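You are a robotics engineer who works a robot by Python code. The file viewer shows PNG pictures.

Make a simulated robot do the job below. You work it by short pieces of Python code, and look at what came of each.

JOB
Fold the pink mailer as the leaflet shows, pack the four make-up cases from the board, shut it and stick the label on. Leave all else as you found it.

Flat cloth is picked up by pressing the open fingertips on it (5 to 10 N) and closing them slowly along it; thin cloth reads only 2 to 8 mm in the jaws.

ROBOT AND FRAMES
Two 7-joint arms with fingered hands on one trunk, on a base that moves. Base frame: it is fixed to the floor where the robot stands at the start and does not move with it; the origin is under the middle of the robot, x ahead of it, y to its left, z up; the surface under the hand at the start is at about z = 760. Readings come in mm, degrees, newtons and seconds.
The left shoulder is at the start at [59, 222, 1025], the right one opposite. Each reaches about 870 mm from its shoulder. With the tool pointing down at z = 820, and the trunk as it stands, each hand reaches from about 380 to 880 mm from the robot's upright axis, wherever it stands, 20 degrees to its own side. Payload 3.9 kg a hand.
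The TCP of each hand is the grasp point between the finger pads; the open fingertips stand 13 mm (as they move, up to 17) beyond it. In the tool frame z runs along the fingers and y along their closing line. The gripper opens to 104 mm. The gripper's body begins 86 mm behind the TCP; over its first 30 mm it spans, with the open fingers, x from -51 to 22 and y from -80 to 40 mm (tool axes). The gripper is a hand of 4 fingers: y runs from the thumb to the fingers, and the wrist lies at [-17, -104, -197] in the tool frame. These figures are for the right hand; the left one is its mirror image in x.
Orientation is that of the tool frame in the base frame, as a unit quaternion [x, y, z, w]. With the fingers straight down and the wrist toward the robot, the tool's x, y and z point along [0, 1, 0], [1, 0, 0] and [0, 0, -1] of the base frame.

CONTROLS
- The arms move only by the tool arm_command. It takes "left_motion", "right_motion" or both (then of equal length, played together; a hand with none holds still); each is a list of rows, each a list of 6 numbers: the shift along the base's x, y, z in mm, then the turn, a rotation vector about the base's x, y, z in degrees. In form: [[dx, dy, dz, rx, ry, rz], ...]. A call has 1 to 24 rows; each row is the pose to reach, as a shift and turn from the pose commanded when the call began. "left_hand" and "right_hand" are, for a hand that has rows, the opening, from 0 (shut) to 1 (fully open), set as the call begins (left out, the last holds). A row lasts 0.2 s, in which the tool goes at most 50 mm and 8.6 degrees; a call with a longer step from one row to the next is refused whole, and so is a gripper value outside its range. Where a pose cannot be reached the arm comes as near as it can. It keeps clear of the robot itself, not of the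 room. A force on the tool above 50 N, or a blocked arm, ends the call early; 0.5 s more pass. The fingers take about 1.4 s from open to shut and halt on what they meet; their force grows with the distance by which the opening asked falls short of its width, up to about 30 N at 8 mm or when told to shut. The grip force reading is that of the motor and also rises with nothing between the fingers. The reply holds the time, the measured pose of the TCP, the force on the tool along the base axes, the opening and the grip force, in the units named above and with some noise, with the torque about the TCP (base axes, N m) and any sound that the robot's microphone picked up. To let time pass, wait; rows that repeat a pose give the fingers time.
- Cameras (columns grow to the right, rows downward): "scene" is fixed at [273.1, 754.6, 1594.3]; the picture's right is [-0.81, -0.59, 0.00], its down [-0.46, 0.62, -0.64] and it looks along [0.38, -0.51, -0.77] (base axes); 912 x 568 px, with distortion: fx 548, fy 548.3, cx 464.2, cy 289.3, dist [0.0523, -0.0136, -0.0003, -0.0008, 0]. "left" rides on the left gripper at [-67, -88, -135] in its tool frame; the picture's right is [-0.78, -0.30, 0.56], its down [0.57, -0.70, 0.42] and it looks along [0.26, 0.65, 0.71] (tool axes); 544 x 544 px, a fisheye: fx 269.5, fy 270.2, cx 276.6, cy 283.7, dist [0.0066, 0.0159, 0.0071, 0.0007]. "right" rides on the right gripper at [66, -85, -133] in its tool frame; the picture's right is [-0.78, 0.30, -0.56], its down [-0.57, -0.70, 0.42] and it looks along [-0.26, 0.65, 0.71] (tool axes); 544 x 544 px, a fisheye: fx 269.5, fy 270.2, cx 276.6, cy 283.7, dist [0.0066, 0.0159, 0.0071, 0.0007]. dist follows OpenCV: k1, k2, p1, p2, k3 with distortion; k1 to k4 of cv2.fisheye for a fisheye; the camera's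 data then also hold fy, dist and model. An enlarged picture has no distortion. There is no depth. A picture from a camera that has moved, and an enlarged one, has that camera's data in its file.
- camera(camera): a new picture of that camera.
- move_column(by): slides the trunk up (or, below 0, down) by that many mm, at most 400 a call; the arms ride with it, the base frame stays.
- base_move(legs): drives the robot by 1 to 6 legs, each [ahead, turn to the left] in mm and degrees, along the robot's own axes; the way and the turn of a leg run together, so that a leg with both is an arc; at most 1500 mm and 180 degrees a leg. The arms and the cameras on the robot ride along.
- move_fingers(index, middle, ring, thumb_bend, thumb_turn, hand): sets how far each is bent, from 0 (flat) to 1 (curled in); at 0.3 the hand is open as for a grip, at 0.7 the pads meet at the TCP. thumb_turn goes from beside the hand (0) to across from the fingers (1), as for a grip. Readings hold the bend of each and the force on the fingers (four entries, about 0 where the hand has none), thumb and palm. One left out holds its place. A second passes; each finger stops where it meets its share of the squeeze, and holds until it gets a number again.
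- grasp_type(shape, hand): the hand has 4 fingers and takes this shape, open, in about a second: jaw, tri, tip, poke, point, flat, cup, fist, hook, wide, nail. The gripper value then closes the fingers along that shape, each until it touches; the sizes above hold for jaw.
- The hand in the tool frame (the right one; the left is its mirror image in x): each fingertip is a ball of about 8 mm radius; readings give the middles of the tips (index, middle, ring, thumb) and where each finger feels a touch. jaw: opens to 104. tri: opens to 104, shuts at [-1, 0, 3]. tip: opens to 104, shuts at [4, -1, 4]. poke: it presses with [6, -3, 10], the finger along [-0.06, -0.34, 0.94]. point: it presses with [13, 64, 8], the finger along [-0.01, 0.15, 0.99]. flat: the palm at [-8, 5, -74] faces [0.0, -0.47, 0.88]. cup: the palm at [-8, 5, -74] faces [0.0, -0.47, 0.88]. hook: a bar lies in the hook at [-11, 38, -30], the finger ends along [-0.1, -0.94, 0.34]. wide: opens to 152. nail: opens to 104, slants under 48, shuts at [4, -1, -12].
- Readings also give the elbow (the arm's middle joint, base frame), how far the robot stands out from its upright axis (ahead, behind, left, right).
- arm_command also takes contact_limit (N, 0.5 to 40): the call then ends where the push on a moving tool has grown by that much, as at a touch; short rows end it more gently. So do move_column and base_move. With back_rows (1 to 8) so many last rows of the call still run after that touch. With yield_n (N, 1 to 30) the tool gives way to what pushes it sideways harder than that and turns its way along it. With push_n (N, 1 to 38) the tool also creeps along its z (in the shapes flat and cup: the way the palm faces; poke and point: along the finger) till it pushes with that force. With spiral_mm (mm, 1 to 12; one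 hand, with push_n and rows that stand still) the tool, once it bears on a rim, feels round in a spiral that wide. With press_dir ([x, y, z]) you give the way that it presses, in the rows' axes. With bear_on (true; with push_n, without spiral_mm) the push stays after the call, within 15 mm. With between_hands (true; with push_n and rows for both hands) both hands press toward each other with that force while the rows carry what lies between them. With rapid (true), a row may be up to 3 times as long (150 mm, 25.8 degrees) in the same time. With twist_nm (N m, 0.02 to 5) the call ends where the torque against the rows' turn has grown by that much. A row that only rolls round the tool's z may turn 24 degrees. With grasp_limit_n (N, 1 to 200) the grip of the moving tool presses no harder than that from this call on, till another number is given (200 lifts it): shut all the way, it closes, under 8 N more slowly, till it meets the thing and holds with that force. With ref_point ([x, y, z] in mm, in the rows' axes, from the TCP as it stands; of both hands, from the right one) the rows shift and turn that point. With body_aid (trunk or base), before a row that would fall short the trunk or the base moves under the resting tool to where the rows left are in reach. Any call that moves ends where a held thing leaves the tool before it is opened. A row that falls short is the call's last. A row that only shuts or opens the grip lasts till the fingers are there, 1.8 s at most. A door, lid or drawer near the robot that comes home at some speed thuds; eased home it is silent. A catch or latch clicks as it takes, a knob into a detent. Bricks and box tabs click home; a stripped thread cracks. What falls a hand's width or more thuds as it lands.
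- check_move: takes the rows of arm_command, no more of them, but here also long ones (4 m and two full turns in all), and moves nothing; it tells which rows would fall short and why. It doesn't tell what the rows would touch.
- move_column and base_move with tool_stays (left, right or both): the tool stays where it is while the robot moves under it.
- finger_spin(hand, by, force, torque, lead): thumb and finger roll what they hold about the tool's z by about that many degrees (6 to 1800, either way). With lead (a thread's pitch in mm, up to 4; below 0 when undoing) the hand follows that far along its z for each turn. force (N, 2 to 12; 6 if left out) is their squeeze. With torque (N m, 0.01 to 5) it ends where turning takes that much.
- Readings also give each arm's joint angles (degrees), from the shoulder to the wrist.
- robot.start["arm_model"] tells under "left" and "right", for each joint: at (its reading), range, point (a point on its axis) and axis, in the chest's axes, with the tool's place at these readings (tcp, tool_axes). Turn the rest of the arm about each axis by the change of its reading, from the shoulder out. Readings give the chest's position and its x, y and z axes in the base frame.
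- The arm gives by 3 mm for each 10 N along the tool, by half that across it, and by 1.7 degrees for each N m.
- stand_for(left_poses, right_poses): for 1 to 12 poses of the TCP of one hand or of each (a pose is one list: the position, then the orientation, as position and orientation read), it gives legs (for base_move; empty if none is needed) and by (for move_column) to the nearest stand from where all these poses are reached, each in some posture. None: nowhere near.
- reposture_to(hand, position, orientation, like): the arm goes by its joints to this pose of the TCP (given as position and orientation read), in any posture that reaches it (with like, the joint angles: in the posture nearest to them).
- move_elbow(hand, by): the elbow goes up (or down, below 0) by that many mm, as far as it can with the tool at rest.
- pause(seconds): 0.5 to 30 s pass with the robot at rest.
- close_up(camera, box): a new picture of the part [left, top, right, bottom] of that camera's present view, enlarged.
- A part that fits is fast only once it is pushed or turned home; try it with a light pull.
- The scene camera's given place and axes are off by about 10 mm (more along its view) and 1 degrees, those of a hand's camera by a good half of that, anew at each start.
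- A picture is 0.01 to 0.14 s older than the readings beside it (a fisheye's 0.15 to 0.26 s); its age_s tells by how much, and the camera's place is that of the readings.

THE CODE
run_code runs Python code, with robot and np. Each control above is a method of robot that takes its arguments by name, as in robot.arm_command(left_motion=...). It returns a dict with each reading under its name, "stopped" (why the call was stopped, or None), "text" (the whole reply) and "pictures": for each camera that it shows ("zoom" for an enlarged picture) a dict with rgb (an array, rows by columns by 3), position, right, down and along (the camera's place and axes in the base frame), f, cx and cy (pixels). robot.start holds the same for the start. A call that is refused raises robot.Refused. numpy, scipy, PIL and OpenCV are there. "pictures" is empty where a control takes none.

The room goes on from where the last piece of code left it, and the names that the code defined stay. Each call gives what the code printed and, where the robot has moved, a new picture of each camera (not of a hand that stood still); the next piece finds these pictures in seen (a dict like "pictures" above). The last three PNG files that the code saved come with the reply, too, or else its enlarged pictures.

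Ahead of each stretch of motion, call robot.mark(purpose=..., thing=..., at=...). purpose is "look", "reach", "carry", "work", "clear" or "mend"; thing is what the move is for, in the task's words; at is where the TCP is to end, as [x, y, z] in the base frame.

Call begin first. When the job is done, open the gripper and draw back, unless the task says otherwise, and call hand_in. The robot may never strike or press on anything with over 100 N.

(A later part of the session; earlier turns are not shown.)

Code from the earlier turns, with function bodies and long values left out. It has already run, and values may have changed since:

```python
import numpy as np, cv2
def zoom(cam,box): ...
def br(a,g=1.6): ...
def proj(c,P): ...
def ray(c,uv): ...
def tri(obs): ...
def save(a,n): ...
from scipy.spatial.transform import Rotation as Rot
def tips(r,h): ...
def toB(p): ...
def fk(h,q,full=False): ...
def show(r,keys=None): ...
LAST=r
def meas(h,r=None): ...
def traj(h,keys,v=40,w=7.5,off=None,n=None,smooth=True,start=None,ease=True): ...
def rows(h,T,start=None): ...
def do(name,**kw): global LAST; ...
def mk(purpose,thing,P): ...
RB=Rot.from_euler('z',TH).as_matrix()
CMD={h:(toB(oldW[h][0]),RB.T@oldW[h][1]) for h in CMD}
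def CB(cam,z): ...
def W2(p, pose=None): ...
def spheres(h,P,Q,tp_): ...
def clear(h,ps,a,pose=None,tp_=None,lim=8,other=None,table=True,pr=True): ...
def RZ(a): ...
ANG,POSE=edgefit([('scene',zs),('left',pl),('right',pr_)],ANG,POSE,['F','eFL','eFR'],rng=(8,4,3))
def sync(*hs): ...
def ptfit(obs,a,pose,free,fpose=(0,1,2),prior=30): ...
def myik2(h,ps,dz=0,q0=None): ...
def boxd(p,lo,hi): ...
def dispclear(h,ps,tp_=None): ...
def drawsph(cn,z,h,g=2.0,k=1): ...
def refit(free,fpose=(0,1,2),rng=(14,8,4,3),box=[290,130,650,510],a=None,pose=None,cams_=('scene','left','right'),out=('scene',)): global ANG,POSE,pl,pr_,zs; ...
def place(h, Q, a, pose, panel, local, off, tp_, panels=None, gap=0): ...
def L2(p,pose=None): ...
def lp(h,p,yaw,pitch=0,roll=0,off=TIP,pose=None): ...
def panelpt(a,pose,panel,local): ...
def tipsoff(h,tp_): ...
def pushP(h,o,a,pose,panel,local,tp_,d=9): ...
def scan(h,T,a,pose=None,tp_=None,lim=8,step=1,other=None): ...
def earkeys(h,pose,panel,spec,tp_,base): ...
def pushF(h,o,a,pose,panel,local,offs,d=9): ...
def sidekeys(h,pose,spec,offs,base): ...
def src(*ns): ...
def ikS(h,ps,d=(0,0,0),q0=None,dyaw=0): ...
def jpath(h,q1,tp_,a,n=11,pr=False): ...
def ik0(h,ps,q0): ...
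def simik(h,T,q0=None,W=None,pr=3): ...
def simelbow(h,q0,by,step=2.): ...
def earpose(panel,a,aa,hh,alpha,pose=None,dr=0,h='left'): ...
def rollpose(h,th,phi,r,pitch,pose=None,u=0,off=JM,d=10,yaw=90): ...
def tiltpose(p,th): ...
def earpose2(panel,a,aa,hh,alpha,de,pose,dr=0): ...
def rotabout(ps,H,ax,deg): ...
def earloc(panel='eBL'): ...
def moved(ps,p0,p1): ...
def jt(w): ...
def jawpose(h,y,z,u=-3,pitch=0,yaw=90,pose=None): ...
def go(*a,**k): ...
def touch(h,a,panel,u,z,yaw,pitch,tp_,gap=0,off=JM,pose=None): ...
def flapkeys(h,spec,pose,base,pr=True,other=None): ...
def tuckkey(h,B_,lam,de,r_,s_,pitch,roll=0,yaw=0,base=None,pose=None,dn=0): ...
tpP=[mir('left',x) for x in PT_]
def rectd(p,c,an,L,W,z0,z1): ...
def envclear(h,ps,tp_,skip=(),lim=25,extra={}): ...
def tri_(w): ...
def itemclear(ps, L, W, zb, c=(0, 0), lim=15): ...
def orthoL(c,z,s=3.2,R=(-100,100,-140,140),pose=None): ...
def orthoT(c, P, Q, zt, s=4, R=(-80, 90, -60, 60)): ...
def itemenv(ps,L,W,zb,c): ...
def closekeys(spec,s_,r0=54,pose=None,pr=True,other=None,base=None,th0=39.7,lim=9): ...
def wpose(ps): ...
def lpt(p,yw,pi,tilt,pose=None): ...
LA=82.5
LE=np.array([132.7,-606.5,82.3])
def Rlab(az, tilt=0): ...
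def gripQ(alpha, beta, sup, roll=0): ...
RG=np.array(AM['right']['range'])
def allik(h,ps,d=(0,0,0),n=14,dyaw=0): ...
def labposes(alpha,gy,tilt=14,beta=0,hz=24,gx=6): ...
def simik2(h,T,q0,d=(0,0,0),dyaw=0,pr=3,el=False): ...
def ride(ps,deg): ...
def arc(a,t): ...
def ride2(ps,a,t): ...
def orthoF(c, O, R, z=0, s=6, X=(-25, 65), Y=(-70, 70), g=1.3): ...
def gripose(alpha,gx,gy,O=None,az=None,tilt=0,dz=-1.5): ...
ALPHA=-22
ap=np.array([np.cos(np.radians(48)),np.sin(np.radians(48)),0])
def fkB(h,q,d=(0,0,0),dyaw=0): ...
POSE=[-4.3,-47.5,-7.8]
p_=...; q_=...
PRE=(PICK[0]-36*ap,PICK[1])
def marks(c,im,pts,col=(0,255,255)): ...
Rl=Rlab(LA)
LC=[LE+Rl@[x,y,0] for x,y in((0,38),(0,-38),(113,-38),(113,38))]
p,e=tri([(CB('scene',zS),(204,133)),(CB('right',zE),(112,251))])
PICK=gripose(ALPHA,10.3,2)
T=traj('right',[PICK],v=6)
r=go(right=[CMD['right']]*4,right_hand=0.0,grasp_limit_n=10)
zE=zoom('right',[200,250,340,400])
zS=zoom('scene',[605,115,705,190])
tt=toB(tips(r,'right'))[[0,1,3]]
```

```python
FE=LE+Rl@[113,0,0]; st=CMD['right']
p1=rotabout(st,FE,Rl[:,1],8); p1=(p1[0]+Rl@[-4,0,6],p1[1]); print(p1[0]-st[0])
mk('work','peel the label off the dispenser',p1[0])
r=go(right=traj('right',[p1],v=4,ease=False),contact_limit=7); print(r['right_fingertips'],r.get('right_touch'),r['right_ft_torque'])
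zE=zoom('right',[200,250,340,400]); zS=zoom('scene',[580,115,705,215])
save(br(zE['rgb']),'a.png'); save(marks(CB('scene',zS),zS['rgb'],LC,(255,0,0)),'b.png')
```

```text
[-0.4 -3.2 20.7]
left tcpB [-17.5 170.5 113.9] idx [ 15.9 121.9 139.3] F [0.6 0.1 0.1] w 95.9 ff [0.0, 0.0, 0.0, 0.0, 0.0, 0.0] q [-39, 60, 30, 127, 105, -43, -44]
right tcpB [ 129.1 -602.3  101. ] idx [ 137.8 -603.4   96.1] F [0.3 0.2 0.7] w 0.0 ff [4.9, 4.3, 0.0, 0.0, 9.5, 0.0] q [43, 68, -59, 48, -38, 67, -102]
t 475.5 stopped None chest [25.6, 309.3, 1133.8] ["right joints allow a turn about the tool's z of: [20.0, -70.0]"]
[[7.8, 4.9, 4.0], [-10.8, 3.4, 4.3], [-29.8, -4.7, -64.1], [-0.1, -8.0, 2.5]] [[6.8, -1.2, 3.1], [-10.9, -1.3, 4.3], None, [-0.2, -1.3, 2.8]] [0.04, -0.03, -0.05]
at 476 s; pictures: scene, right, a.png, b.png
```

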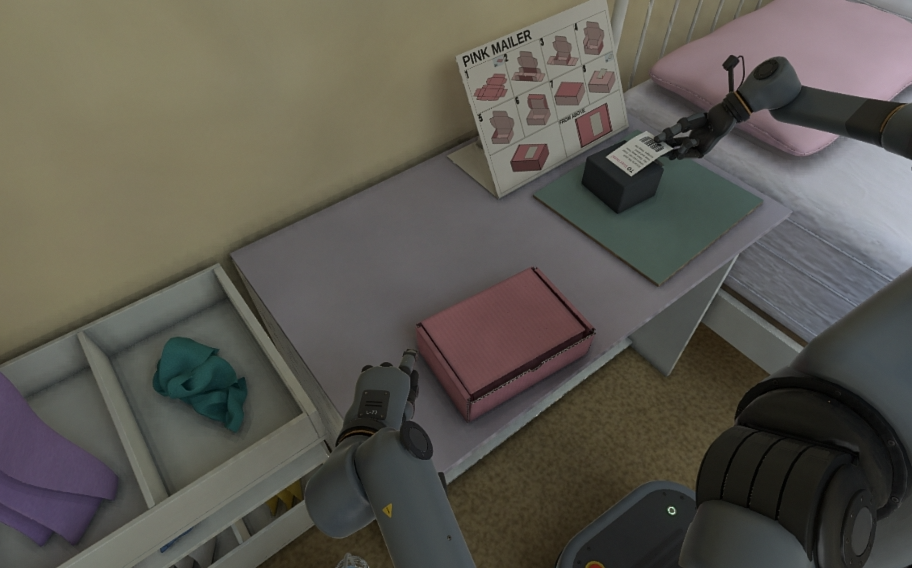

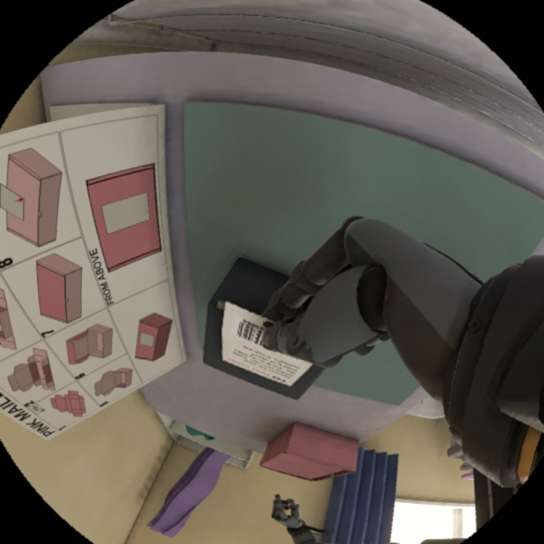

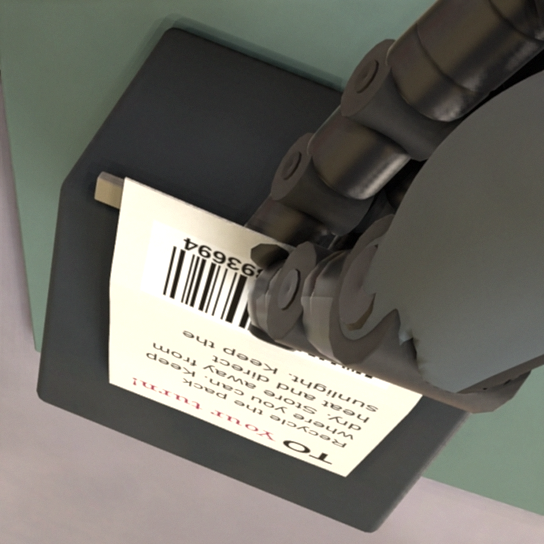

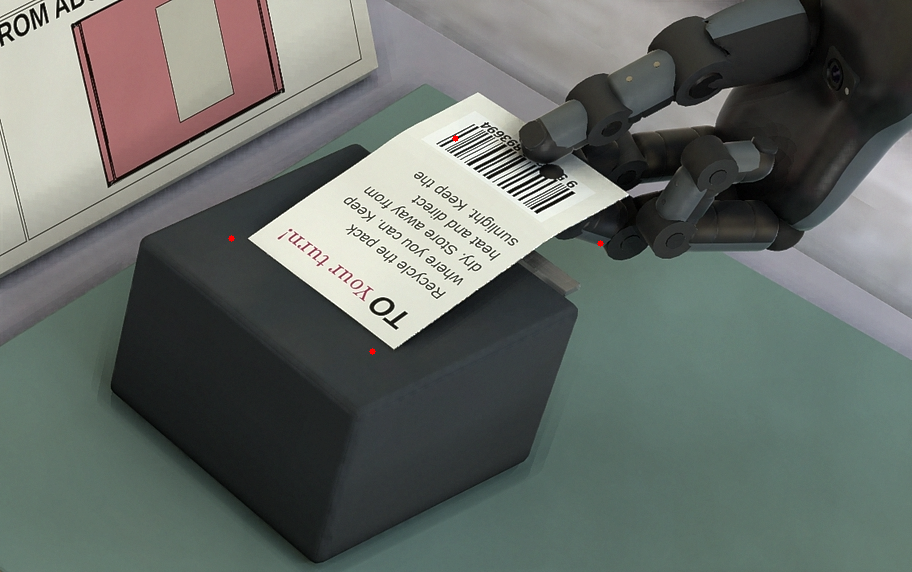

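```python
st=CMD['right']; Q5=Rlab(LA,4)@gripQ(ALPHA,0,1)
UPZ=(PICK[0]+[-50,0,105],RZ(-25)@Q5)
T=traj('right',[(PICK[0]+[-4,-5,65],Q5),UPZ],v=16,w=5); print(len(T)); simik('right',T)
mk('carry','label',UPZ[0])
r=go(right=T); print(r['right_fingertips'],r.get('right_touch'))
zE=zoom('right',[190,250,350,410]); zS=zoom('scene',[590,105,715,205])
save(br(zE['rgb']),'a.png'); save(br(zS['rgb']),'b.png')
```

```text
9
    2 [44, 71, -58, 50, -36, 70, -99] e0
    5 [34, 85, -52, 74, -33, 52, -86] e0
    8 [23, 98, -48, 93, -26, 34, -79] e0
left tcpB [-17.5 170.5 113.8] idx [ 16.  122.  139.2] F [-0.7 -0.5  0.3] w 95.9 ff [0.1, 0.1, 0.0, 0.2, 0.0, 0.0] q [-39, 60, 30, 127, 105, -43, -44]
right tcpB [  80.3 -597.7  185.4] idx [  88.  -601.9  180.5] F [-0.6  0.5 -0.4] w 0.0 ff [4.9, 4.3, 0.0, 0.0, 9.5, 0.0] q [23, 98, -49, 93, -25, 34, -80]
t 477.8 stopped None chest [27.1, 310.0, 1135.2] ["right joints allow a turn about the tool's z of: [290.0, -80.0]"]
[[7.8, 4.9, 4.0], [-10.8, 3.4, 4.3], [-29.8, -4.7, -64.1], [-0.1, -8.0, 2.5]] [[6.6, -0.8, 3.6], [-10.5, -1.6, 2.5], None, [0.1, -0.8, 2.4]]
at 478 s; pictures: scene, right, a.png, b.png
```

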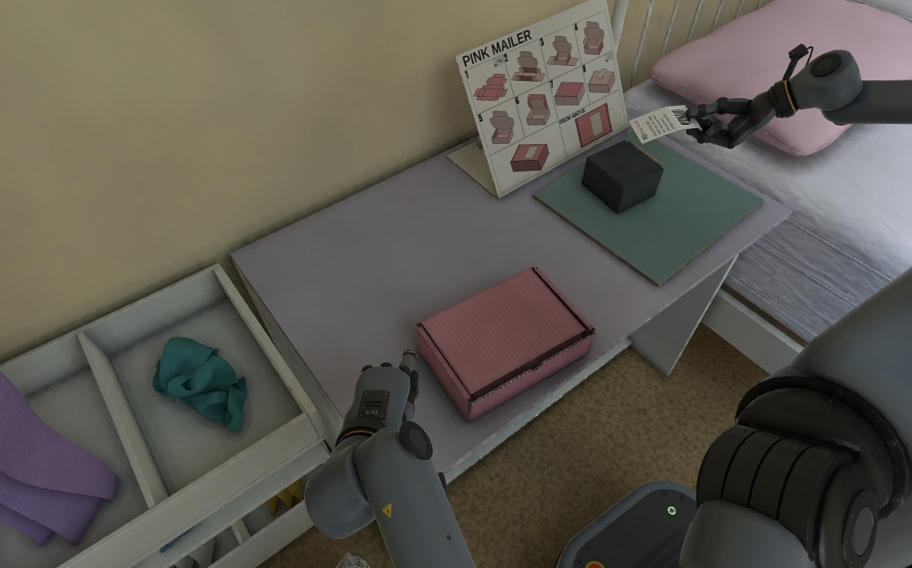

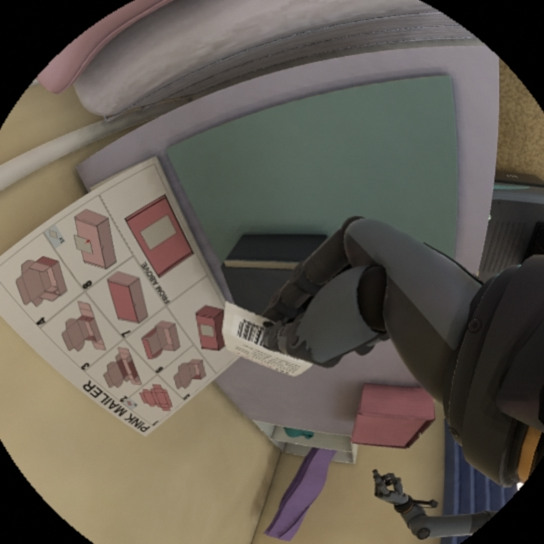

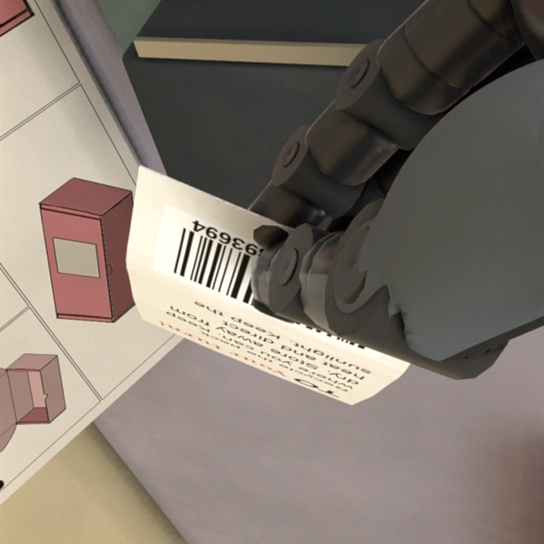

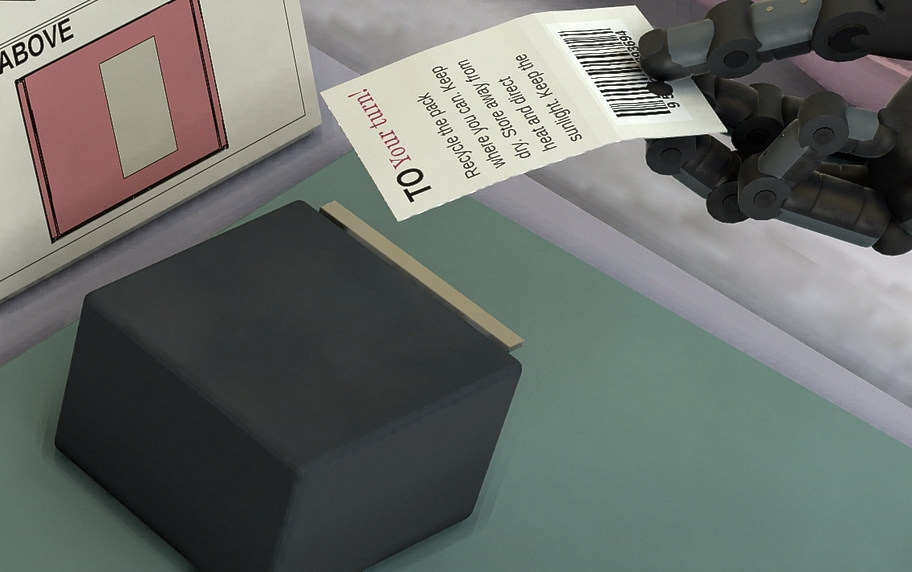

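```python
P,Q=meas('right'); cs,ce=CB('scene',zS),CB('right',zE)
G0_=gripQ(ALPHA,0,1)   # tool axes in label frame
def inlab(p): return G0_@(Q.T@(p-P)-[0,0,3])
for nm,a,b in(('end-',(635,6),(139,166)),('h1-',(531,14),(127,260)),('far-',(320,91),(140,321)),('far+',(398,221),(354,404)),('h1+',(622,141),(411,365))):
    p,e=tri([(cs,a),(ce,b)]); print(nm,inlab(p).round(1),np.round(e,1))
BC=toB(list(LAST['robot x, y, heading'][:2])+[762.4]); HD=np.radians(LAST['robot x, y, heading'][2]+14.14)
qn=LAST['right_joint angles']; qL=LAST['left_joint angles']
HOV=gripose(ALPHA,10,2,O=W2((-45,-20.5,135)),az=POSE[2],tilt=4); LOW=gripose(ALPHA,10,2,O=W2((-47,-20.5,97)),az=POSE[2],tilt=8)
LPR=lpt((48,-20,84),-45,-15,0)
for a_,t_ in((-150,20),(-180,25),(-210,25),(-200,32),(-230,35)):
    d=arc(a_,t_); s2=ride2(CMD['right'],a_,t_)
    T=traj('right',[HOV,LOW],v=36,w=7,start=s2); q2=np.array(simik2('right',T,qn,d,t_,pr=0)); mg=np.minimum(q2-RG[:,0],RG[:,1]-q2).min(0)
    ql=qL
    for k in np.linspace(0,1,9)[1:]: ql=simik2('left',[CMD['left']],ql,arc(a_*k,t_*k),t_*k,pr=0)[-1]
    ql2=simik2('left',traj('left',[LPR],v=30),ql,d,t_,pr=0)[-1]
    print(a_,t_,'start',s2[0].round(),'end',q2[-1].round().astype(int).tolist(),'margin',mg.min().round(),'j',mg.argmin()+1,'min|q6|',np.abs(q2[:,5]).min().round(),'max dq',np.abs(np.diff(q2,axis=0)).max().round(),'L',ql.round().astype(int).tolist(),ql2.round().astype(int).tolist())
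```

```text
end- [ -9.2 -37.9   3. ] [0.1 0.1]
h1- [ 28.9 -36.8   6.1] [0.2 0.2]
far- [101.5 -34.7 -11.7] [0.1 0.1]
far+ [ 99.2  41.2 -11.5] [0.2 0.2]
h1+ [25.2 38.6  6. ] [0.6 0.6]
-150 20 start [  48. -390.  186.] end [67, 14, -64, 72, -158, 106, 102] margin 6.0 j 5 min|q6| 18.0 max dq 51.0 L [36, 48, -25, 86, 95, -51, -43] [49, 31, -44, 79, 79, -50, -31]
-180 25 start [  36. -340.  186.] end [67, 20, -64, 70, -155, 104, 102] margin 8.0 j 5 min|q6| 18.0 max dq 48.0 L [48, 38, -29, 69, 96, -54, -50] [60, 18, -44, 59, 85, -52, -43]
-210 25 start [   7. -343.  186.] end [70, 18, -65, 62, -154, 99, 100] margin 10.0 j 5 min|q6| 19.0 max dq 45.0 L [55, 32, -29, 56, 97, -56, -56] [68, 10, -41, 38, 90, -54, -54]
-200 32 start [  34. -268.  186.] end [65, 27, -63, 72, -153, 104, 103] margin 8.0 j 6 min|q6| 18.0 max dq 40.0 L [64, 22, -31, 42, 98, -59, -63] [76, -2, -37, 22, 91, -56, -64]
-230 35 start [   9. -241.  186.] end [66, 30, -64, 67, -151, 101, 102] margin 12.0 j 6 min|q6| 17.0 max dq 39.0 L [69, 14, -25, 31, 95, -62, -68] [-66, -23, -147, 2, -164, -115, 172]
at 478 s; pictures: none, as the robot has not moved
```

```python
ASH=dict(ANG); ASH.update(B=85.5,lid=96,T=86,dL=89,dR=89,F=87.5)
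tpn=[[7.8,4.9,4.0],[-10.8,4,4.3],[-29.8,-4.7,-64.1],[-0.1,-8.0,2.5]]
def labpose(u,v,z,tilt):  # pinch point at local (u,v,z)
    Q=Rlab(POSE[2]-1.7,tilt)@G0_; return (W2((u,v,z))-Q@np.array([0,0,3.]),Q)
for tilt in(5,12,18,24):
    for z in(92,98,104):
        ps=labpose(-39,-20.5,z,tilt); o=clear('right',ps,ASH,tp_=tpn,lim=30,pr=False); k=min(o,key=lambda k:o[k][1])
        fe=L2(ps[0]+ps[1]@([0,0,3]+G0_.T@[100.4,3.2,-11.6])); print(tilt,z,o[k][0],k[1],round(o[k][1]),'free far edge',fe.round())
LOW=labpose(-39,-20.5,98,14); HOV=labpose(-42,-20.5,135,10)
for a_,t_ in((-90,15),(-120,20),(-150,20),(-150,28),(-180,25)):
    d=arc(a_,t_); best=[]
    for q0 in([85,18,-105,80,67,-88,-45],[100,10,-120,85,80,-80,-40],[110,10,-135,85,95,-70,-45],[70,20,-85,80,45,-100,-50]):
        q,e,m=ikS('right',LOW,d,q0,t_); best.append((round(m),round(e),q.round().astype(int).tolist()))
    print(a_,t_,sorted(best,reverse=True)[:3])
```

```text
5 92 rpip lid -9 free far edge [ 60. -20.  72.]
5 98 mmp lid -7 free far edge [ 60. -20.  78.]
5 104 mpip F -4 free far edge [ 60. -20.  84.]
12 92 mmp lid -9 free far edge [ 57. -20.  60.]
12 98 mpip F -8 free far edge [ 57. -20.  66.]
12 104 mpip F -3 free far edge [ 57. -20.  72.]
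18 92 mpip F -10 free far edge [ 53. -20.  50.]
18 98 mpip F -5 free far edge [ 53. -20.  56.]
18 104 mpip F 1 free far edge [ 53. -20.  62.]
24 92 mpip F -7 free far edge [ 48. -20.  41.]
24 98 mpip F -1 free far edge [ 48. -20.  47.]
24 104 mpip F 5 free far edge [ 48. -20.  53.]
-90 15 [(28, 0, [102, 12, -109, 94, 76, -87, -37]), (28, 0, [101, 12, -108, 94, 75, -87, -37]), (28, 0, [101, 12, -109, 94, 76, -87, -37])]
-120 20 [(27, 0, [98, 18, -108, 93, 74, -88, -39]), (27, 0, [98, 18, -108, 93, 74, -88, -39]), (27, 0, [98, 18, -108, 93, 73, -88, -39])]
-150 20 [(27, 0, [95, 18, -106, 87, 71, -88, -44]), (27, 0, [95, 18, -106, 87, 70, -88, -44]), (27, 0, [95, 18, -107, 87, 71, -88, -44])]
-150 28 [(26, 0, [94, 28, -108, 94, 72, -89, -39]), (26, 0, [94, 28, -108, 94, 71, -89, -39]), (26, 0, [94, 28, -108, 94, 71, -89, -39])]
-180 25 [(27, 0, [92, 23, -105, 85, 69, -88, -47]), (27, 0, [92, 23, -105, 85, 69, -88, -47]), (26, 0, [91, 23, -105, 85, 69, -89, -47])]
at 478 s; pictures: none, as the robot has not moved
```

```python
def onplane(c,uv,x0):
    o=Q.T@(c['position']-P); d=Q.T@ray(c,uv); return o+d*(x0-o[0])/d[0]
for nm,uv,x0 in(('mdip',(668,158),-19),('mpip',(727,204),-19),('rpip',(763,198),-40),('rdip',(820,130),-39),('thumb ip',(736,57),-10)):
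    print(nm,onplane(cs,uv,x0).round(1))
print([(n,p.round().tolist(),r_) for n,p,r_ in spheres('right',np.zeros(3),np.eye(3),tpn) if n[1:] in('pip','dip')])
```

```text
mdip [-19.   16.9  -7.6]
mpip [-19.   33.2 -30.9]
rpip [-40.   14.3 -37.6]
rdip [-39.  -13.1 -48.2]
thumb ip [-10.  -18.4 -20.8]
[('ipip', [11.0, 17.0, -43.0], 10.5), ('idip', [9.0, 11.0, -18.0], 9.5), ('mpip', [-10.0, 32.0, -40.0], 10.5), ('mdip', [-10.0, 22.0, -13.0], 9.5), ('rpip', [-32.0, 23.0, -41.0], 10.5), ('rdip', [-31.0, -3.0, -42.0], 9.5)]
at 478 s; pictures: none, as the robot has not moved
```

```python
TD=labpose(-30.8,-20.5,113,16); LOW=labpose(-33,-20.5,104,25); HOV=labpose(-31,-20.5,135,16)
for ps in(TD,LOW):
    o=clear('right',ps,ASH,tp_=tpn,lim=14,pr=False); print([(v[0],k[1],round(v[1])) for k,v in o.items()],L2(ps[0]+ps[1]@([0,0,3]+G0_.T@[100.4,3.2,-11.6])).round(1))
a_,t_=-120,20; d=arc(a_,t_); s2=ride2(CMD['right'],a_,t_); qn=np.array(LAST['right_joint angles'])
qH,e,m=ikS('right',HOV,d,[98,18,-108,93,74,-88,-39],t_); print(qH.round(),e,m)
Rc=RZ(t_)@RB.T@np.array(LAST['chest axes']).T; pc=toB(LAST['chest position'])+d
for t in np.linspace(0,1,11):
    q=qn+(qH-qn)*t; ps=fkB('right',q,d,t_); pts=fk('right',q,True)[2]
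    print(ps[0].round(),'labelup',(ps[1]@G0_.T@[0,0,1]).round(2),'far',(ps[0]+ps[1]@G0_.T@[100,0,-12]).round(),'elbow',(pc+Rc@pts[3]).round(),'wrist',(pc+Rc@pts[5]).round())
simik2('right',[TD,LOW,(LOW[0]+[-40,0,15],LOW[1])],qH,d,t_,pr=1)
# Cartesian alternatives
for mid in([],[(s2[0]+[20,60,-10],RZ(-45)@s2[1])],[(s2[0]+[20,20,-30],RZ(-60)@s2[1])]):
    T=traj('right',mid+[HOV],v=36,w=7,start=s2); q2=np.array(simik2('right',T,qn,d,t_,pr=0)); print(len(T),q2[-1].round(),np.minimum(q2-RG[:,0],RG[:,1]-q2).min().round(),np.abs(np.diff(q2,axis=0)).max().round())
```

```text
[('mpip', 'F', 10), ('mpip', 'lid', 12), ('mpip', 'T', 12), ('mmp', 'lid', 14)] [ 62.6 -20.1  74.2]
[('mpip', 'F', 7), ('mpip', 'lid', 11), ('mpip', 'T', 12), ('mmp', 'lid', 10), ('mmp', 'T', 11), ('mdip', 'lid', 9)] [ 53.1 -19.9  51.1]
[ 103.   21. -107.   94.   79.  -87.  -43.] 3.780845870190778e-13 27.507096748508374
[  78. -387.  186.] labelup [0.  0.1 1. ] far [  99. -290.  167.] elbow [-359. -632.  406.] wrist [ -45. -533.  302.]
[ 127. -349.  205.] labelup [ 0.  -0.2  1. ] far [ 167. -257.  210.] elbow [-333. -622.  377.] wrist [ -25. -492.  285.]
[ 164. -310.  212.] labelup [ 0.  -0.4  0.9] far [ 221. -229.  232.] elbow [-303. -602.  355.] wrist [  -7. -439.  274.]
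[ 188. -263.  205.] labelup [ 0.1 -0.5  0.8] far [ 259. -195.  230.] elbow [-270. -575.  341.] wrist [   6. -375.  269.]
[ 195. -208.  188.] labelup [ 0.1 -0.6  0.8] far [ 276. -152.  207.] elbow [-239. -540.  335.] wrist [  11. -305.  270.]
[ 181. -149.  165.] labelup [ 0.2 -0.7  0.7] far [ 270. -101.  172.] elbow [-211. -499.  339.] wrist [   5. -231.  275.]
[148. -95. 142.] labelup [ 0.2 -0.7  0.7] far [240. -55. 131.] elbow [-189. -454.  351.] wrist [ -13. -158.  283.]
[102. -56. 123.] labelup [ 0.3 -0.6  0.8] far [194. -25.  95.] elbow [-175. -406.  370.] wrist [-42. -91. 290.]
[ 50. -39. 112.] labelup [ 0.3 -0.5  0.8] far [141. -20.  72.] elbow [-171. -357.  394.] wrist [-79. -32. 294.]
[  1. -43. 115.] labelup [ 0.3 -0.3  0.9] far [ 91. -40.  70.] elbow [-176. -309.  420.] wrist [-122.   15.  292.]
[-40. -62. 136.] labelup [ 0.3 -0.1  1. ] far [ 51. -77.  97.] elbow [-192. -263.  447.] wrist [-164.   49.  285.]
    0 [101, 19, -108, 93, 77, -86, -42] e0 elbow 
    1 [99, 21, -105, 91, 83, -85, -49] e0 elbow 
    2 [101, 23, -103, 99, 85, -87, -43] e0 elbow 
14 [  72.   18.  -63.   76. -144.  111.  102.] 4.0 38.0
17 [  74.   19.  -66.   76. -141.  110.  104.] 5.0 35.0
21 [  73.   19.  -65.   76. -141.  110.  104.] 5.0 34.0
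at 478 s; pictures: none, as the robot has not moved
```

```python
mk('carry','label',TD[0])
r=do('base_move',legs=[[-120,20]],tool_stays='left'); show(r); sync(); print(r['robot x, y, heading'],r['right_fingertips'])
qn=np.array(LAST['right_joint angles'])
HOV2=labpose(-28,-60,195,12); HOV2=(HOV2[0],RZ(8)@HOV2[1])
qT,e,m=ikS('right',TD,q0=[101,19,-108,93,77,-86,-42]); qH=simik2('right',traj('right',[HOV2],start=TD,v=20),qT,pr=0)[-1]; print(qT.round(),qH.round())
oL=spheres('left',*meas('left'),LAST['left_fingertips'])
for t in np.linspace(0,1,11):
    q=qn+(qH-qn)*t; ps=fkB('right',q); o=clear('right',ps,ASH,tp_=tpn,lim=60,pr=False,other=oL)
    print(ps[0].round(),'up',(ps[1]@G0_.T@[0,0,1]).round(1),'far',(ps[0]+ps[1]@G0_.T@[100,0,-12]).round(),envclear('right',ps,tpn,lim=60),min([round(v[1]) for v in o.values()]+[99]))
print(toB(LAST['left_elbow']))
```

```text
left tcpB [-17.2 170.6 113.8] idx [ 16.3 122.2 139.3] F [ 0.8 -0.6 -0.6] w 95.9 ff [0.0, 0.0, 0.0, 0.0, 0.1, 0.1] q [31, 52, -24, 94, 95, -49, -40]
right tcpB [  77.4 -385.4  185.9] idx [  86.  -386.8  181. ] F [-0.7 -0.6 -0.5] w 0.0 ff [5.2, 3.8, 0.0, 0.0, 9.0, 0.0] q [23, 98, -49, 93, -26, 34, -79]
t 481.5 stopped None chest [-91.7, 331.8, 1134.2] []
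[-91.5, 333.8, 0.1] [[7.8, 4.9, 4.0], [-10.8, 3.4, 4.3], [-30.1, -4.5, -64.8], [0.6, -7.7, 3.1]]
[  99.   20. -107.   93.   76.  -87.  -42.] [ 108.   35. -106.  113.   72.  -89.  -44.]
[  77. -386.  187.] up [0.  0.1 1. ] far [  99. -289.  168.]  99
[ 119. -340.  217.] up [-0.  -0.2  1. ] far [ 157. -247.  221.]  99
[ 150. -296.  237.] up [-0.  -0.4  0.9] far [ 202. -213.  257.]  99
[ 169. -249.  244.] up [ 0.  -0.5  0.9] far [ 233. -177.  272.]  99
[ 172. -198.  240.] up [ 0.1 -0.6  0.8] far [ 247. -136.  265.]  99
[ 158. -146.  227.] up [ 0.1 -0.6  0.8] far [241. -92. 242.]  99
[ 127. -100.  210.] up [ 0.2 -0.6  0.8] far [216. -52. 210.]  99
[ 85. -69. 192.] up [ 0.3 -0.5  0.8] far [176. -29. 176.]  99
[ 38. -60. 179.] up [ 0.3 -0.4  0.9] far [129. -30. 150.]  99
[ -6. -73. 179.] up [ 0.3 -0.2  0.9] far [ 87. -58. 143.]  99
[ -43. -102.  196.] up [ 0.2 -0.   1. ] far [  53. -104.  163.]  99
[-488.5  300.8  228.9]
at 482 s; pictures: scene, right
```

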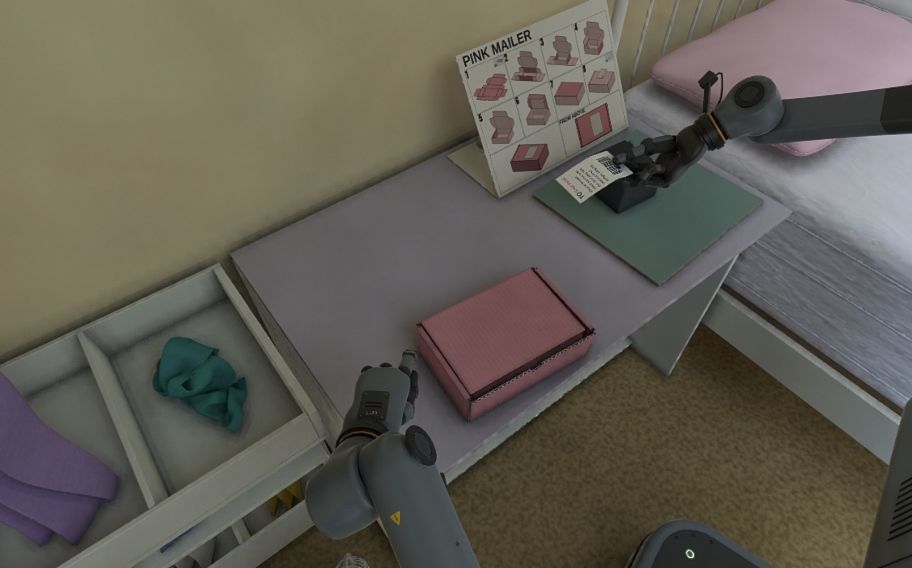

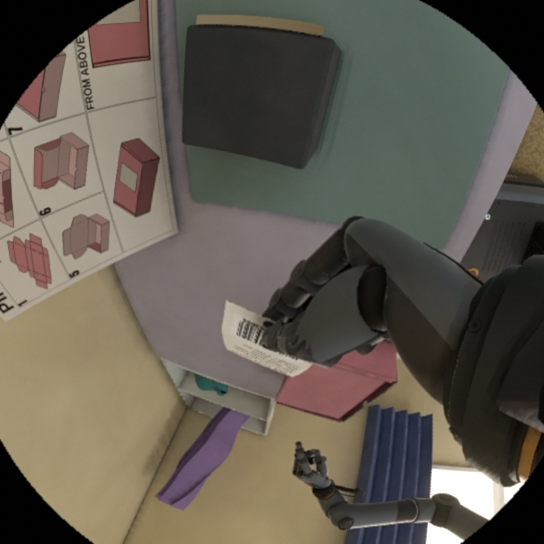

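```python
p_,q_=wpose(HOV2); r=do('reposture_to',hand='right',position=p_,orientation=q_,like=qH.tolist()); show(r); CMD['right']=HOV2; print(r['right_fingertips'],r.get('right_touch'))
def armsph(h,q):
    Rc=RB.T@np.array(LAST['chest axes']).T; pc=toB(LAST['chest position']); pts=fk(h,q,True)[2]; e,w=pc+Rc@pts[3],pc+Rc@pts[5]
    return [('fa%d'%i,e+(w-e)*f,48) for i,f in enumerate(np.linspace(0,1,7))]
def sep(A,B): return min((round(np.linalg.norm(p-p2)-r_-r2),n,n2) for n,p,r_ in A for n2,p2,r2 in B)
qLow=simik2('right',[TD,LOW],r['right_joint angles'],pr=0)
for yw,pi in((-45,-15),(-58,-15),(-70,-15),(-70,-28),(-80,-25)):
    ps=lpt((55,-20,83),yw,pi,0); ql=simik2('left',traj('left',[ps],v=30),r['left_joint angles'],pr=0)[-1]; e=np.linalg.norm(fkB('left',ql)[0]-ps[0])
    A=spheres('left',*ps,tpP)+armsph('left',ql); print(yw,pi,ql.round(),round(e),[sep(A,spheres('right',*p2,tpn)+armsph('right',q2)) for p2,q2 in zip((TD,LOW),qLow)],end=''); clear('left',ps,ASH,tp_=tpP,lim=16)
zE=zoom('right',[170,230,370,430]); save(br(zE['rgb']),'a.png')
```

```text
Traceback (most recent call last):
  File "code241", line 1, in <module>
    p_,q_=wpose(HOV2); r=do('reposture_to',hand='right',position=p_,orientation=q_,like=qH.tolist()); show(r); CMD['right']=HOV2; print(r['right_fingertips'],r.get('right_touch'))
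                         ~~^^^^^^^^^^^^^^^^^^^^^^^^^^^^^^^^^^^^^^^^^^^^^^^^^^^^^^^^^^^^^^^^^^^^^^^^^
  File "code19", line 61, in do
    LAST=getattr(robot,name)(**kw); return LAST
Refused: it found no way there; nothing moved
at 482 s; pictures: scene
```

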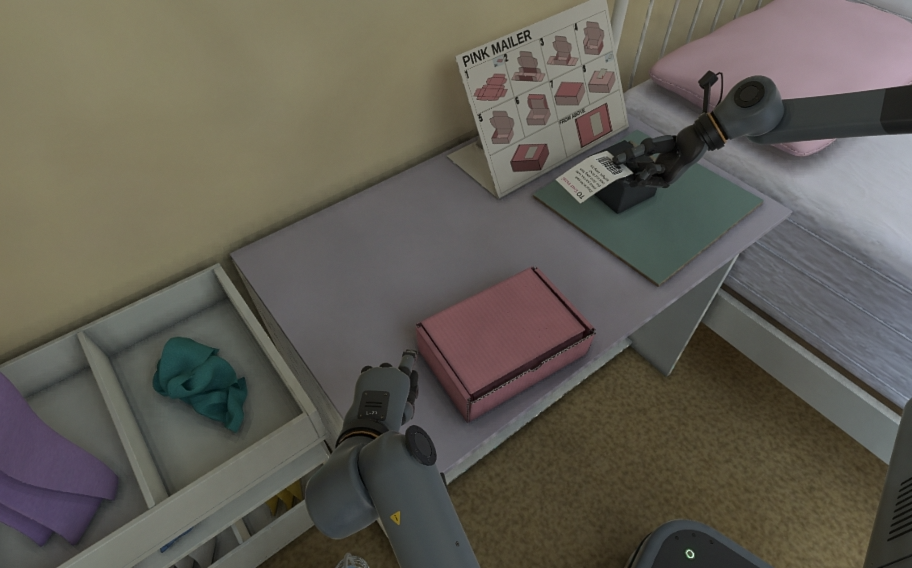

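```python
def armsph(h,q):
    Rc=RB.T@np.array(LAST['chest axes']).T; pc=toB(LAST['chest position']); pts=fk(h,q,True)[2]; e,w=pc+Rc@pts[3],pc+Rc@pts[5]
    return [('fa%d'%i,e+(w-e)*f,48) for i,f in enumerate(np.linspace(0,1,7))]
def sep(A,B): return min((round(np.linalg.norm(p-p2)-r_-r2),n,n2) for n,p,r_ in A for n2,p2,r2 in B)
st=CMD['right']; HOV=labpose(-31,-20.5,140,16)
def rep(T):
    q2=np.array(simik2('right',T,qn,pr=0)); print(len(T),'end',q2[-1].round(),'margin',np.minimum(q2-RG[:,0],RG[:,1]-q2).min().round(),'min|q6|',np.abs(q2[:,5]).min().round(),'dq',np.abs(np.diff(q2,axis=0)).max().round()); r=robot.check_move(right_motion=rows('right',T if len(T)<=24 else [T[int(round(i))] for i in np.linspace(0,len(T)-1,24)])); print('   ',r['text'].split('right fingertips')[0])
rep(traj('right',[HOV2,HOV,TD,LOW],v=36,w=7))
rep([fkB('right',qn+(qH-qn)*t) for t in np.linspace(0,1,19)[1:]]+[HOV,TD,LOW])
for tl,z in((-15,175),(-25,170)):
    m1=(np.array([70,-340,z]),Rlab(45,tl)@G0_); m2=(np.array([40,-270,z]),Rlab(20,tl)@G0_); m3=(np.array([0,-170,z]),Rlab(5,0)@G0_)
    rep(traj('right',[m1,m2,m3,HOV,TD,LOW],v=36,w=7))
```

```text
17 end [  68.   17.  -58.   72. -143.  110.   97.] margin 0.0 min|q6| 18.0 dq 43.0
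    every row is in reach

21 end [ 104.   20. -109.   91.   88.  -80.  -49.] margin 31.0 min|q6| 2.0 dq 18.0
    every row is in reach

19 end [  43.   -5.  -44.   77.   -2. -115.  -91.] margin 0.0 min|q6| 0.0 dq 14.0
    every row is in reach

21 end [  37.  -17.  -31.   72.  -24. -114. -103.] margin 1.0 min|q6| 2.0 dq 12.0
    right hand would fall short: row 18, 20, 21 (row 18: the arm would meet the robot's body; short by 5.0 mm and 1.0 degrees; another posture of the arm reaches the last pose; with body_aid the robot looks for a place from which the rows are in reach)
at 482 s; pictures: scene
```

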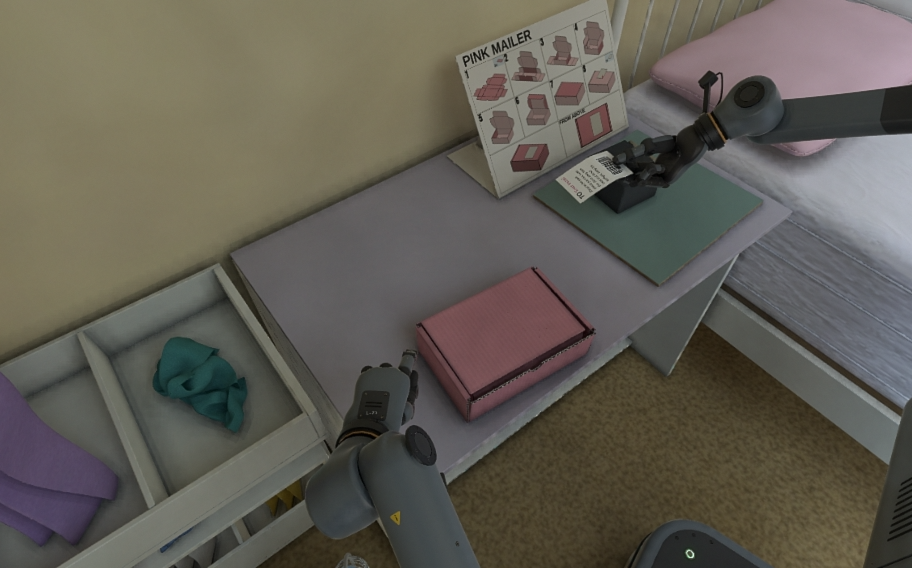

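```python
def Qb(az,tl,ro): return Rlab(az,tl)@Rot.from_euler('x',ro,degrees=True).as_matrix()@G0_
rg_=np.random.default_rng(1); res=[]
import time; t0=time.time()
while time.time()-t0<45:
    x=dict(u1=rg_.uniform(50,140),z1=rg_.uniform(175,230),a1=rg_.uniform(20,60),t1=rg_.uniform(-20,8),r1=rg_.uniform(0,35),u2=rg_.uniform(0,110),z2=rg_.uniform(160,210),a2=rg_.uniform(-5,35),t2=rg_.uniform(-10,14),r2=rg_.uniform(0,35))
    K=[(np.array([x['u1'],-280,x['z1']]),Qb(x['a1'],x['t1'],x['r1'])),(np.array([x['u2'],-150,x['z2']]),Qb(x['a2'],x['t2'],x['r2'])),HOV]
    T=traj('right',K,v=36,w=7); q2=np.array(simik2('right',T+[TD],qn,pr=0)); mg=np.minimum(q2-RG[:,0],RG[:,1]-q2).min(); dq=np.abs(np.diff(q2,axis=0)).max()
    if mg>18: res.append((len(T)+dq/6-mg/6,len(T),round(mg),round(dq),np.abs(q2[:,5]).min().round(),q2[-1].round().astype(int).tolist(),{k:round(v) for k,v in x.items()},K))
res.sort(key=lambda e:e[0]); print(len(res))
for e in res[:8]: print(e[1:7])
```

```text
13
(18, 19, 17, np.float64(3.0), [91, 22, -99, 92, 68, -95, -45], {'u1': 138, 'z1': 195, 'a1': 30, 't1': -17, 'r1': 15, 'u2': 89, 'z2': 172, 'a2': 29, 't2': 7, 'r2': 7})
(19, 20, 22, np.float64(5.0), [93, 21, -101, 93, 70, -93, -44], {'u1': 74, 'z1': 207, 'a1': 52, 't1': -13, 'r1': 10, 'u2': 91, 'z2': 197, 'a2': 0, 't2': 9, 'r2': 29})
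(17, 19, 38, np.float64(15.0), [91, 20, -92, 71, -114, 94, 115], {'u1': 64, 'z1': 202, 'a1': 56, 't1': -8, 'r1': 21, 'u2': 3, 'z2': 194, 'a2': 32, 't2': 10, 'r2': 31})
(20, 20, 26, np.float64(2.0), [104, 19, -111, 93, 80, -83, -42], {'u1': 127, 'z1': 199, 'a1': 20, 't1': -14, 'r1': 27, 'u2': 17, 'z2': 170, 'a2': 6, 't2': 5, 'r2': 29})
(20, 22, 30, np.float64(0.0), [97, 21, -105, 93, 74, -89, -43], {'u1': 93, 'z1': 207, 'a1': 35, 't1': -14, 'r1': 4, 'u2': 62, 'z2': 207, 'a2': -4, 't2': 11, 'r2': 34})
(20, 28, 37, np.float64(14.0), [101, 17, -105, 70, -101, 85, 117], {'u1': 107, 'z1': 220, 'a1': 57, 't1': -15, 'r1': 29, 'u2': 85, 'z2': 172, 'a2': 7, 't2': 13, 'r2': 13})
(17, 22, 49, np.float64(7.0), [94, 19, -95, 71, -111, 92, 115], {'u1': 71, 'z1': 206, 'a1': 42, 't1': -10, 'r1': 26, 'u2': 14, 'z2': 179, 'a2': 12, 't2': 13, 'r2': 24})
(18, 19, 42, np.float64(10.0), [91, 20, -92, 71, -115, 94, 115], {'u1': 121, 'z1': 230, 'a1': 39, 't1': -12, 'r1': 20, 'u2': 41, 'z2': 166, 'a2': 16, 't2': 9, 'r2': 31})
at 482 s; pictures: none, as the robot has not moved
```

```python
T=traj('right',res[0][7],v=36,w=7); oL=spheres('left',*meas('left'),LAST['left_fingertips'])
scan('right',T,ASH,tp_=tpn,lim=25,other=lambda i:oL); print([ (ps[0]+ps[1]@G0_.T@[100,0,-12]).round().tolist() for ps in T[::2]])
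c_=robot.check_move(right_motion=rows('right',T+[TD,LOW])); print(c_['text'][:200])
if 'every row' in c_['text']:
    mk('carry','label',TD[0]); r=go(right=T); print(r['right_fingertips'],r.get('right_touch'))
    zE=zoom('right',[150,230,380,460]); save(br(zE['rgb']),'a.png'); zS=zoom('scene',[420,255,610,410]); save(br(zS['rgb']),'b.png'); zL=zoom('left',[270,110,490,330]); save(br(zL['rgb']),'c.png')
```

```text
[[115.0, -288.0, 172.0], [164.0, -278.0, 189.0], [196.0, -260.0, 201.0], [216.0, -238.0, 210.0], [218.0, -197.0, 199.0], [189.0, -125.0, 163.0], [159.0, -90.0, 138.0], [120.0, -76.0, 121.0], [65.0, -75.0, 105.0]]
every row is in reach
right fingertips at the last pose, as now bent (base frame): [[475.0, 291.0, 863.0], [488.0, 304.0, 861.0], [462.0, 363.0, 892.0], [484.0, 294.0, 874.0]]
left tcpB [-17.2 170.4 113.7] idx [ 16.3 122.  139.2] F [0.5 0.3 0.3] w 95.9 ff [0.0, 0.0, 0.0, 0.1, 0.0, 0.0] q [30, 52, -24, 94, 95, -49, -40]
right tcpB [-42.  -63.8 140.5] idx [-44.  -72.3 135.6] F [-0.   0.4 -0.2] w 0.0 ff [5.1, 3.9, 0.0, 0.1, 9.0, 0.0] q [98, 23, -102, 95, 75, -92, -44]
t 485.5 stopped None chest [-92.2, 331.0, 1136.6] ["right joints allow a turn about the tool's z of: [200.0, -70.0]"]
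[[7.8, 4.9, 4.0], [-10.8, 3.4, 4.3], [-30.1, -4.5, -64.8], [0.1, -7.6, 3.1]] [[6.4, -0.7, 4.2], [-11.4, -2.1, 4.1], None, [0.1, -2.2, 2.4]]
at 486 s; pictures: scene, right, a.png, b.png, c.png
```

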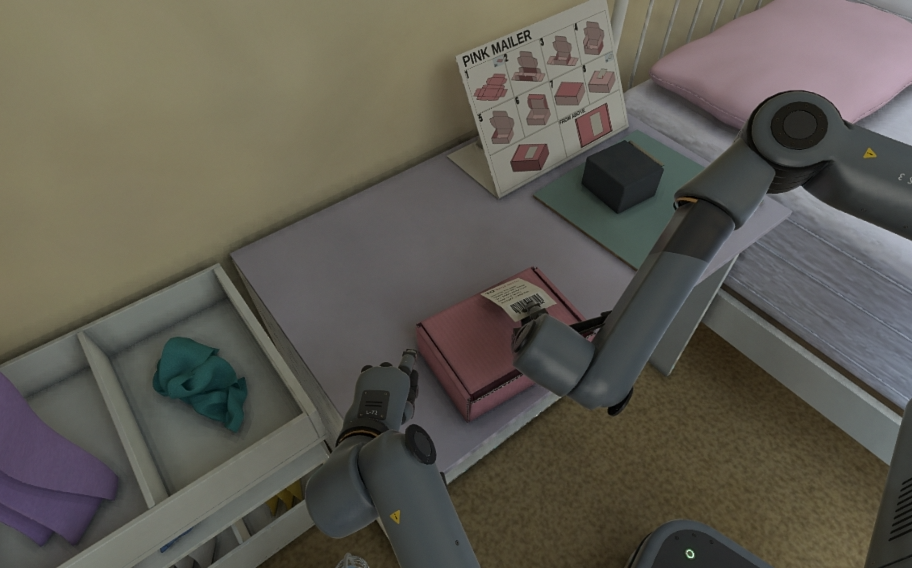

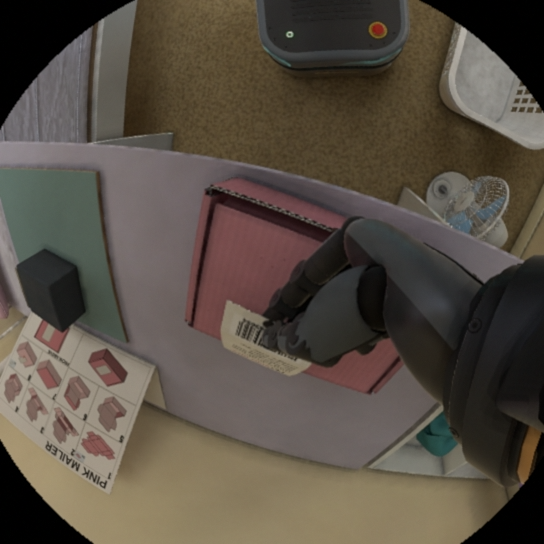

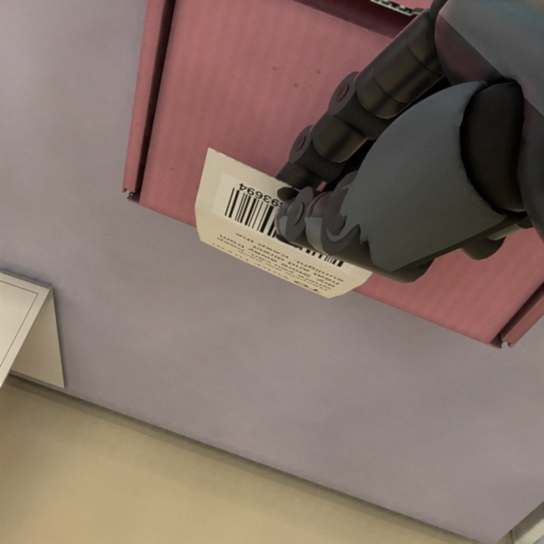

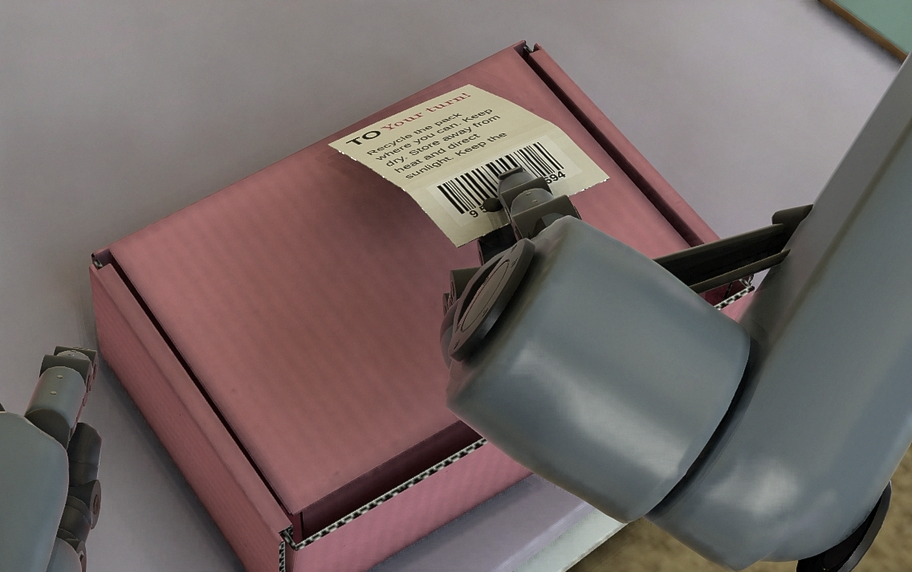

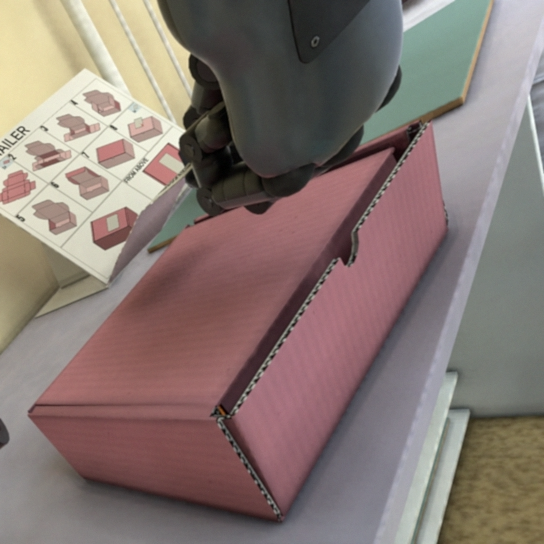

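```python
cs,ce,cl=CB('scene',zS),CB('right',zE),CB('left',zL); P,Q=meas('right')
for nm,o in(('far+',[(cs,(328,144)),(ce,(329,298)),(cl,(108,287))]),('far+ sr',[(cs,(328,144)),(ce,(329,298))]),('far-',[(cs,(470,84)),(ce,(200,240))]),('end-',[(cs,(611,178)),(ce,(208,148))]),('lidBL',[(cs,(107,251)),(ce,(490,345)),(cl,(37,404))]),('lidBL sr',[(cs,(107,251)),(ce,(490,345))]),('lidBR',[(cs,(513,47)),(ce,(139,203))]),('lidFL',[(cs,(288,514)),(cl,(216,404))])):
    p,e=tri(o); print(nm,L2(p).round(1),inlab(p).round(1),np.round(e,1))
qLow=simik2('right',[TD,LOW],LAST['right_joint angles'],pr=0)
for yw,pi in((-45,-15),(-58,-15),(-70,-15),(-70,-28),(-80,-25)):
    ps=lpt((55,-20,83),yw,pi,0); ql=simik2('left',traj('left',[ps],v=30),LAST['left_joint angles'],pr=0)[-1]; e=np.linalg.norm(fkB('left',ql)[0]-ps[0])
    A=spheres('left',*ps,tpP)+armsph('left',ql); print(yw,pi,ql.round(),round(e),[sep(A,spheres('right',*p2,tpn)+armsph('right',q2)) for p2,q2 in zip((TD,LOW),qLow)],end=''); clear('left',ps,ASH,tp_=tpP,lim=16)
```

```text
far+ [ 64.2  11.2 100.3] [102.7  36.7 -11.3] [3.2 2.3 1.8]
far+ sr [ 59.9  11.6 105.9] [97.  37.  -7.1] [1.8 1.8]
far- [ 55.7 -63.  104.4] [ 95.7 -37.7  -9.5] [2. 2.]
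end- [-47.8 -56.7 153.2] [-17.4 -34.8   8.8] [1.6 1.6]
lidBL [ 82.  114.3  74.6] [123.8 140.5 -31.4] [1.3 1.6 2.4]
lidBL sr [ 81.6 114.8  76.7] [122.9 141.  -29.6] [0.5 0.5]
lidBR [  87.1 -114.2   68.3] [137.4 -87.8 -35.3] [2.1 2.1]
lidFL [-70.2 112.8  69.8] [-21.  134.4 -78.1] [1.7 1.7]
-45 -15 [ 46.  33. -44.  86.  77. -49. -27.] 0 [(-34, 'cam', 'ring'), (-32, 'cam', 'ring')]   itip-lid:1 idp-lid:10 th7-lid:15
-58 -15 [ 53.  28. -41.  70.  92. -60. -51.] 0 [(10, 'cam', 'ring'), (6, 'cam', 'ring')]   itip-lid:1 idp-lid:10 th7-lid:15
-70 -15 [ 63.  19. -38.  46.  99. -72. -72.] 0 [(-9, 'fa2', 'wrist'), (-2, 'fa3', 'wrist')]   itip-lid:1 idp-lid:10 th7-lid:14
-70 -28 [ 64.  14. -29.  29. 106. -76. -88.] 0 [(-10, 'fa2', 'wrist'), (7, 'fa3', 'wrist')]   th6-lid:-0 itip-lid:1 mdip-lid:2 rdip-lid:3 idp-lid:9 rmp-lid:10 rdip-B:11 mmp-lid:11 rmp-B:14
-80 -25 [ 65.  10. -18.  30.  92. -87. -88.] 37 [(-28, 'fa2', 'wrist'), (-11, 'fa3', 'wrist')]   itip-lid:1 th7-lid:3 mdip-lid:5 rdip-lid:7 rdip-B:7 idp-lid:9 rmp-lid:13 rmp-B:14 mmp-lid:14
at 486 s; pictures: none, as the robot has not moved
```

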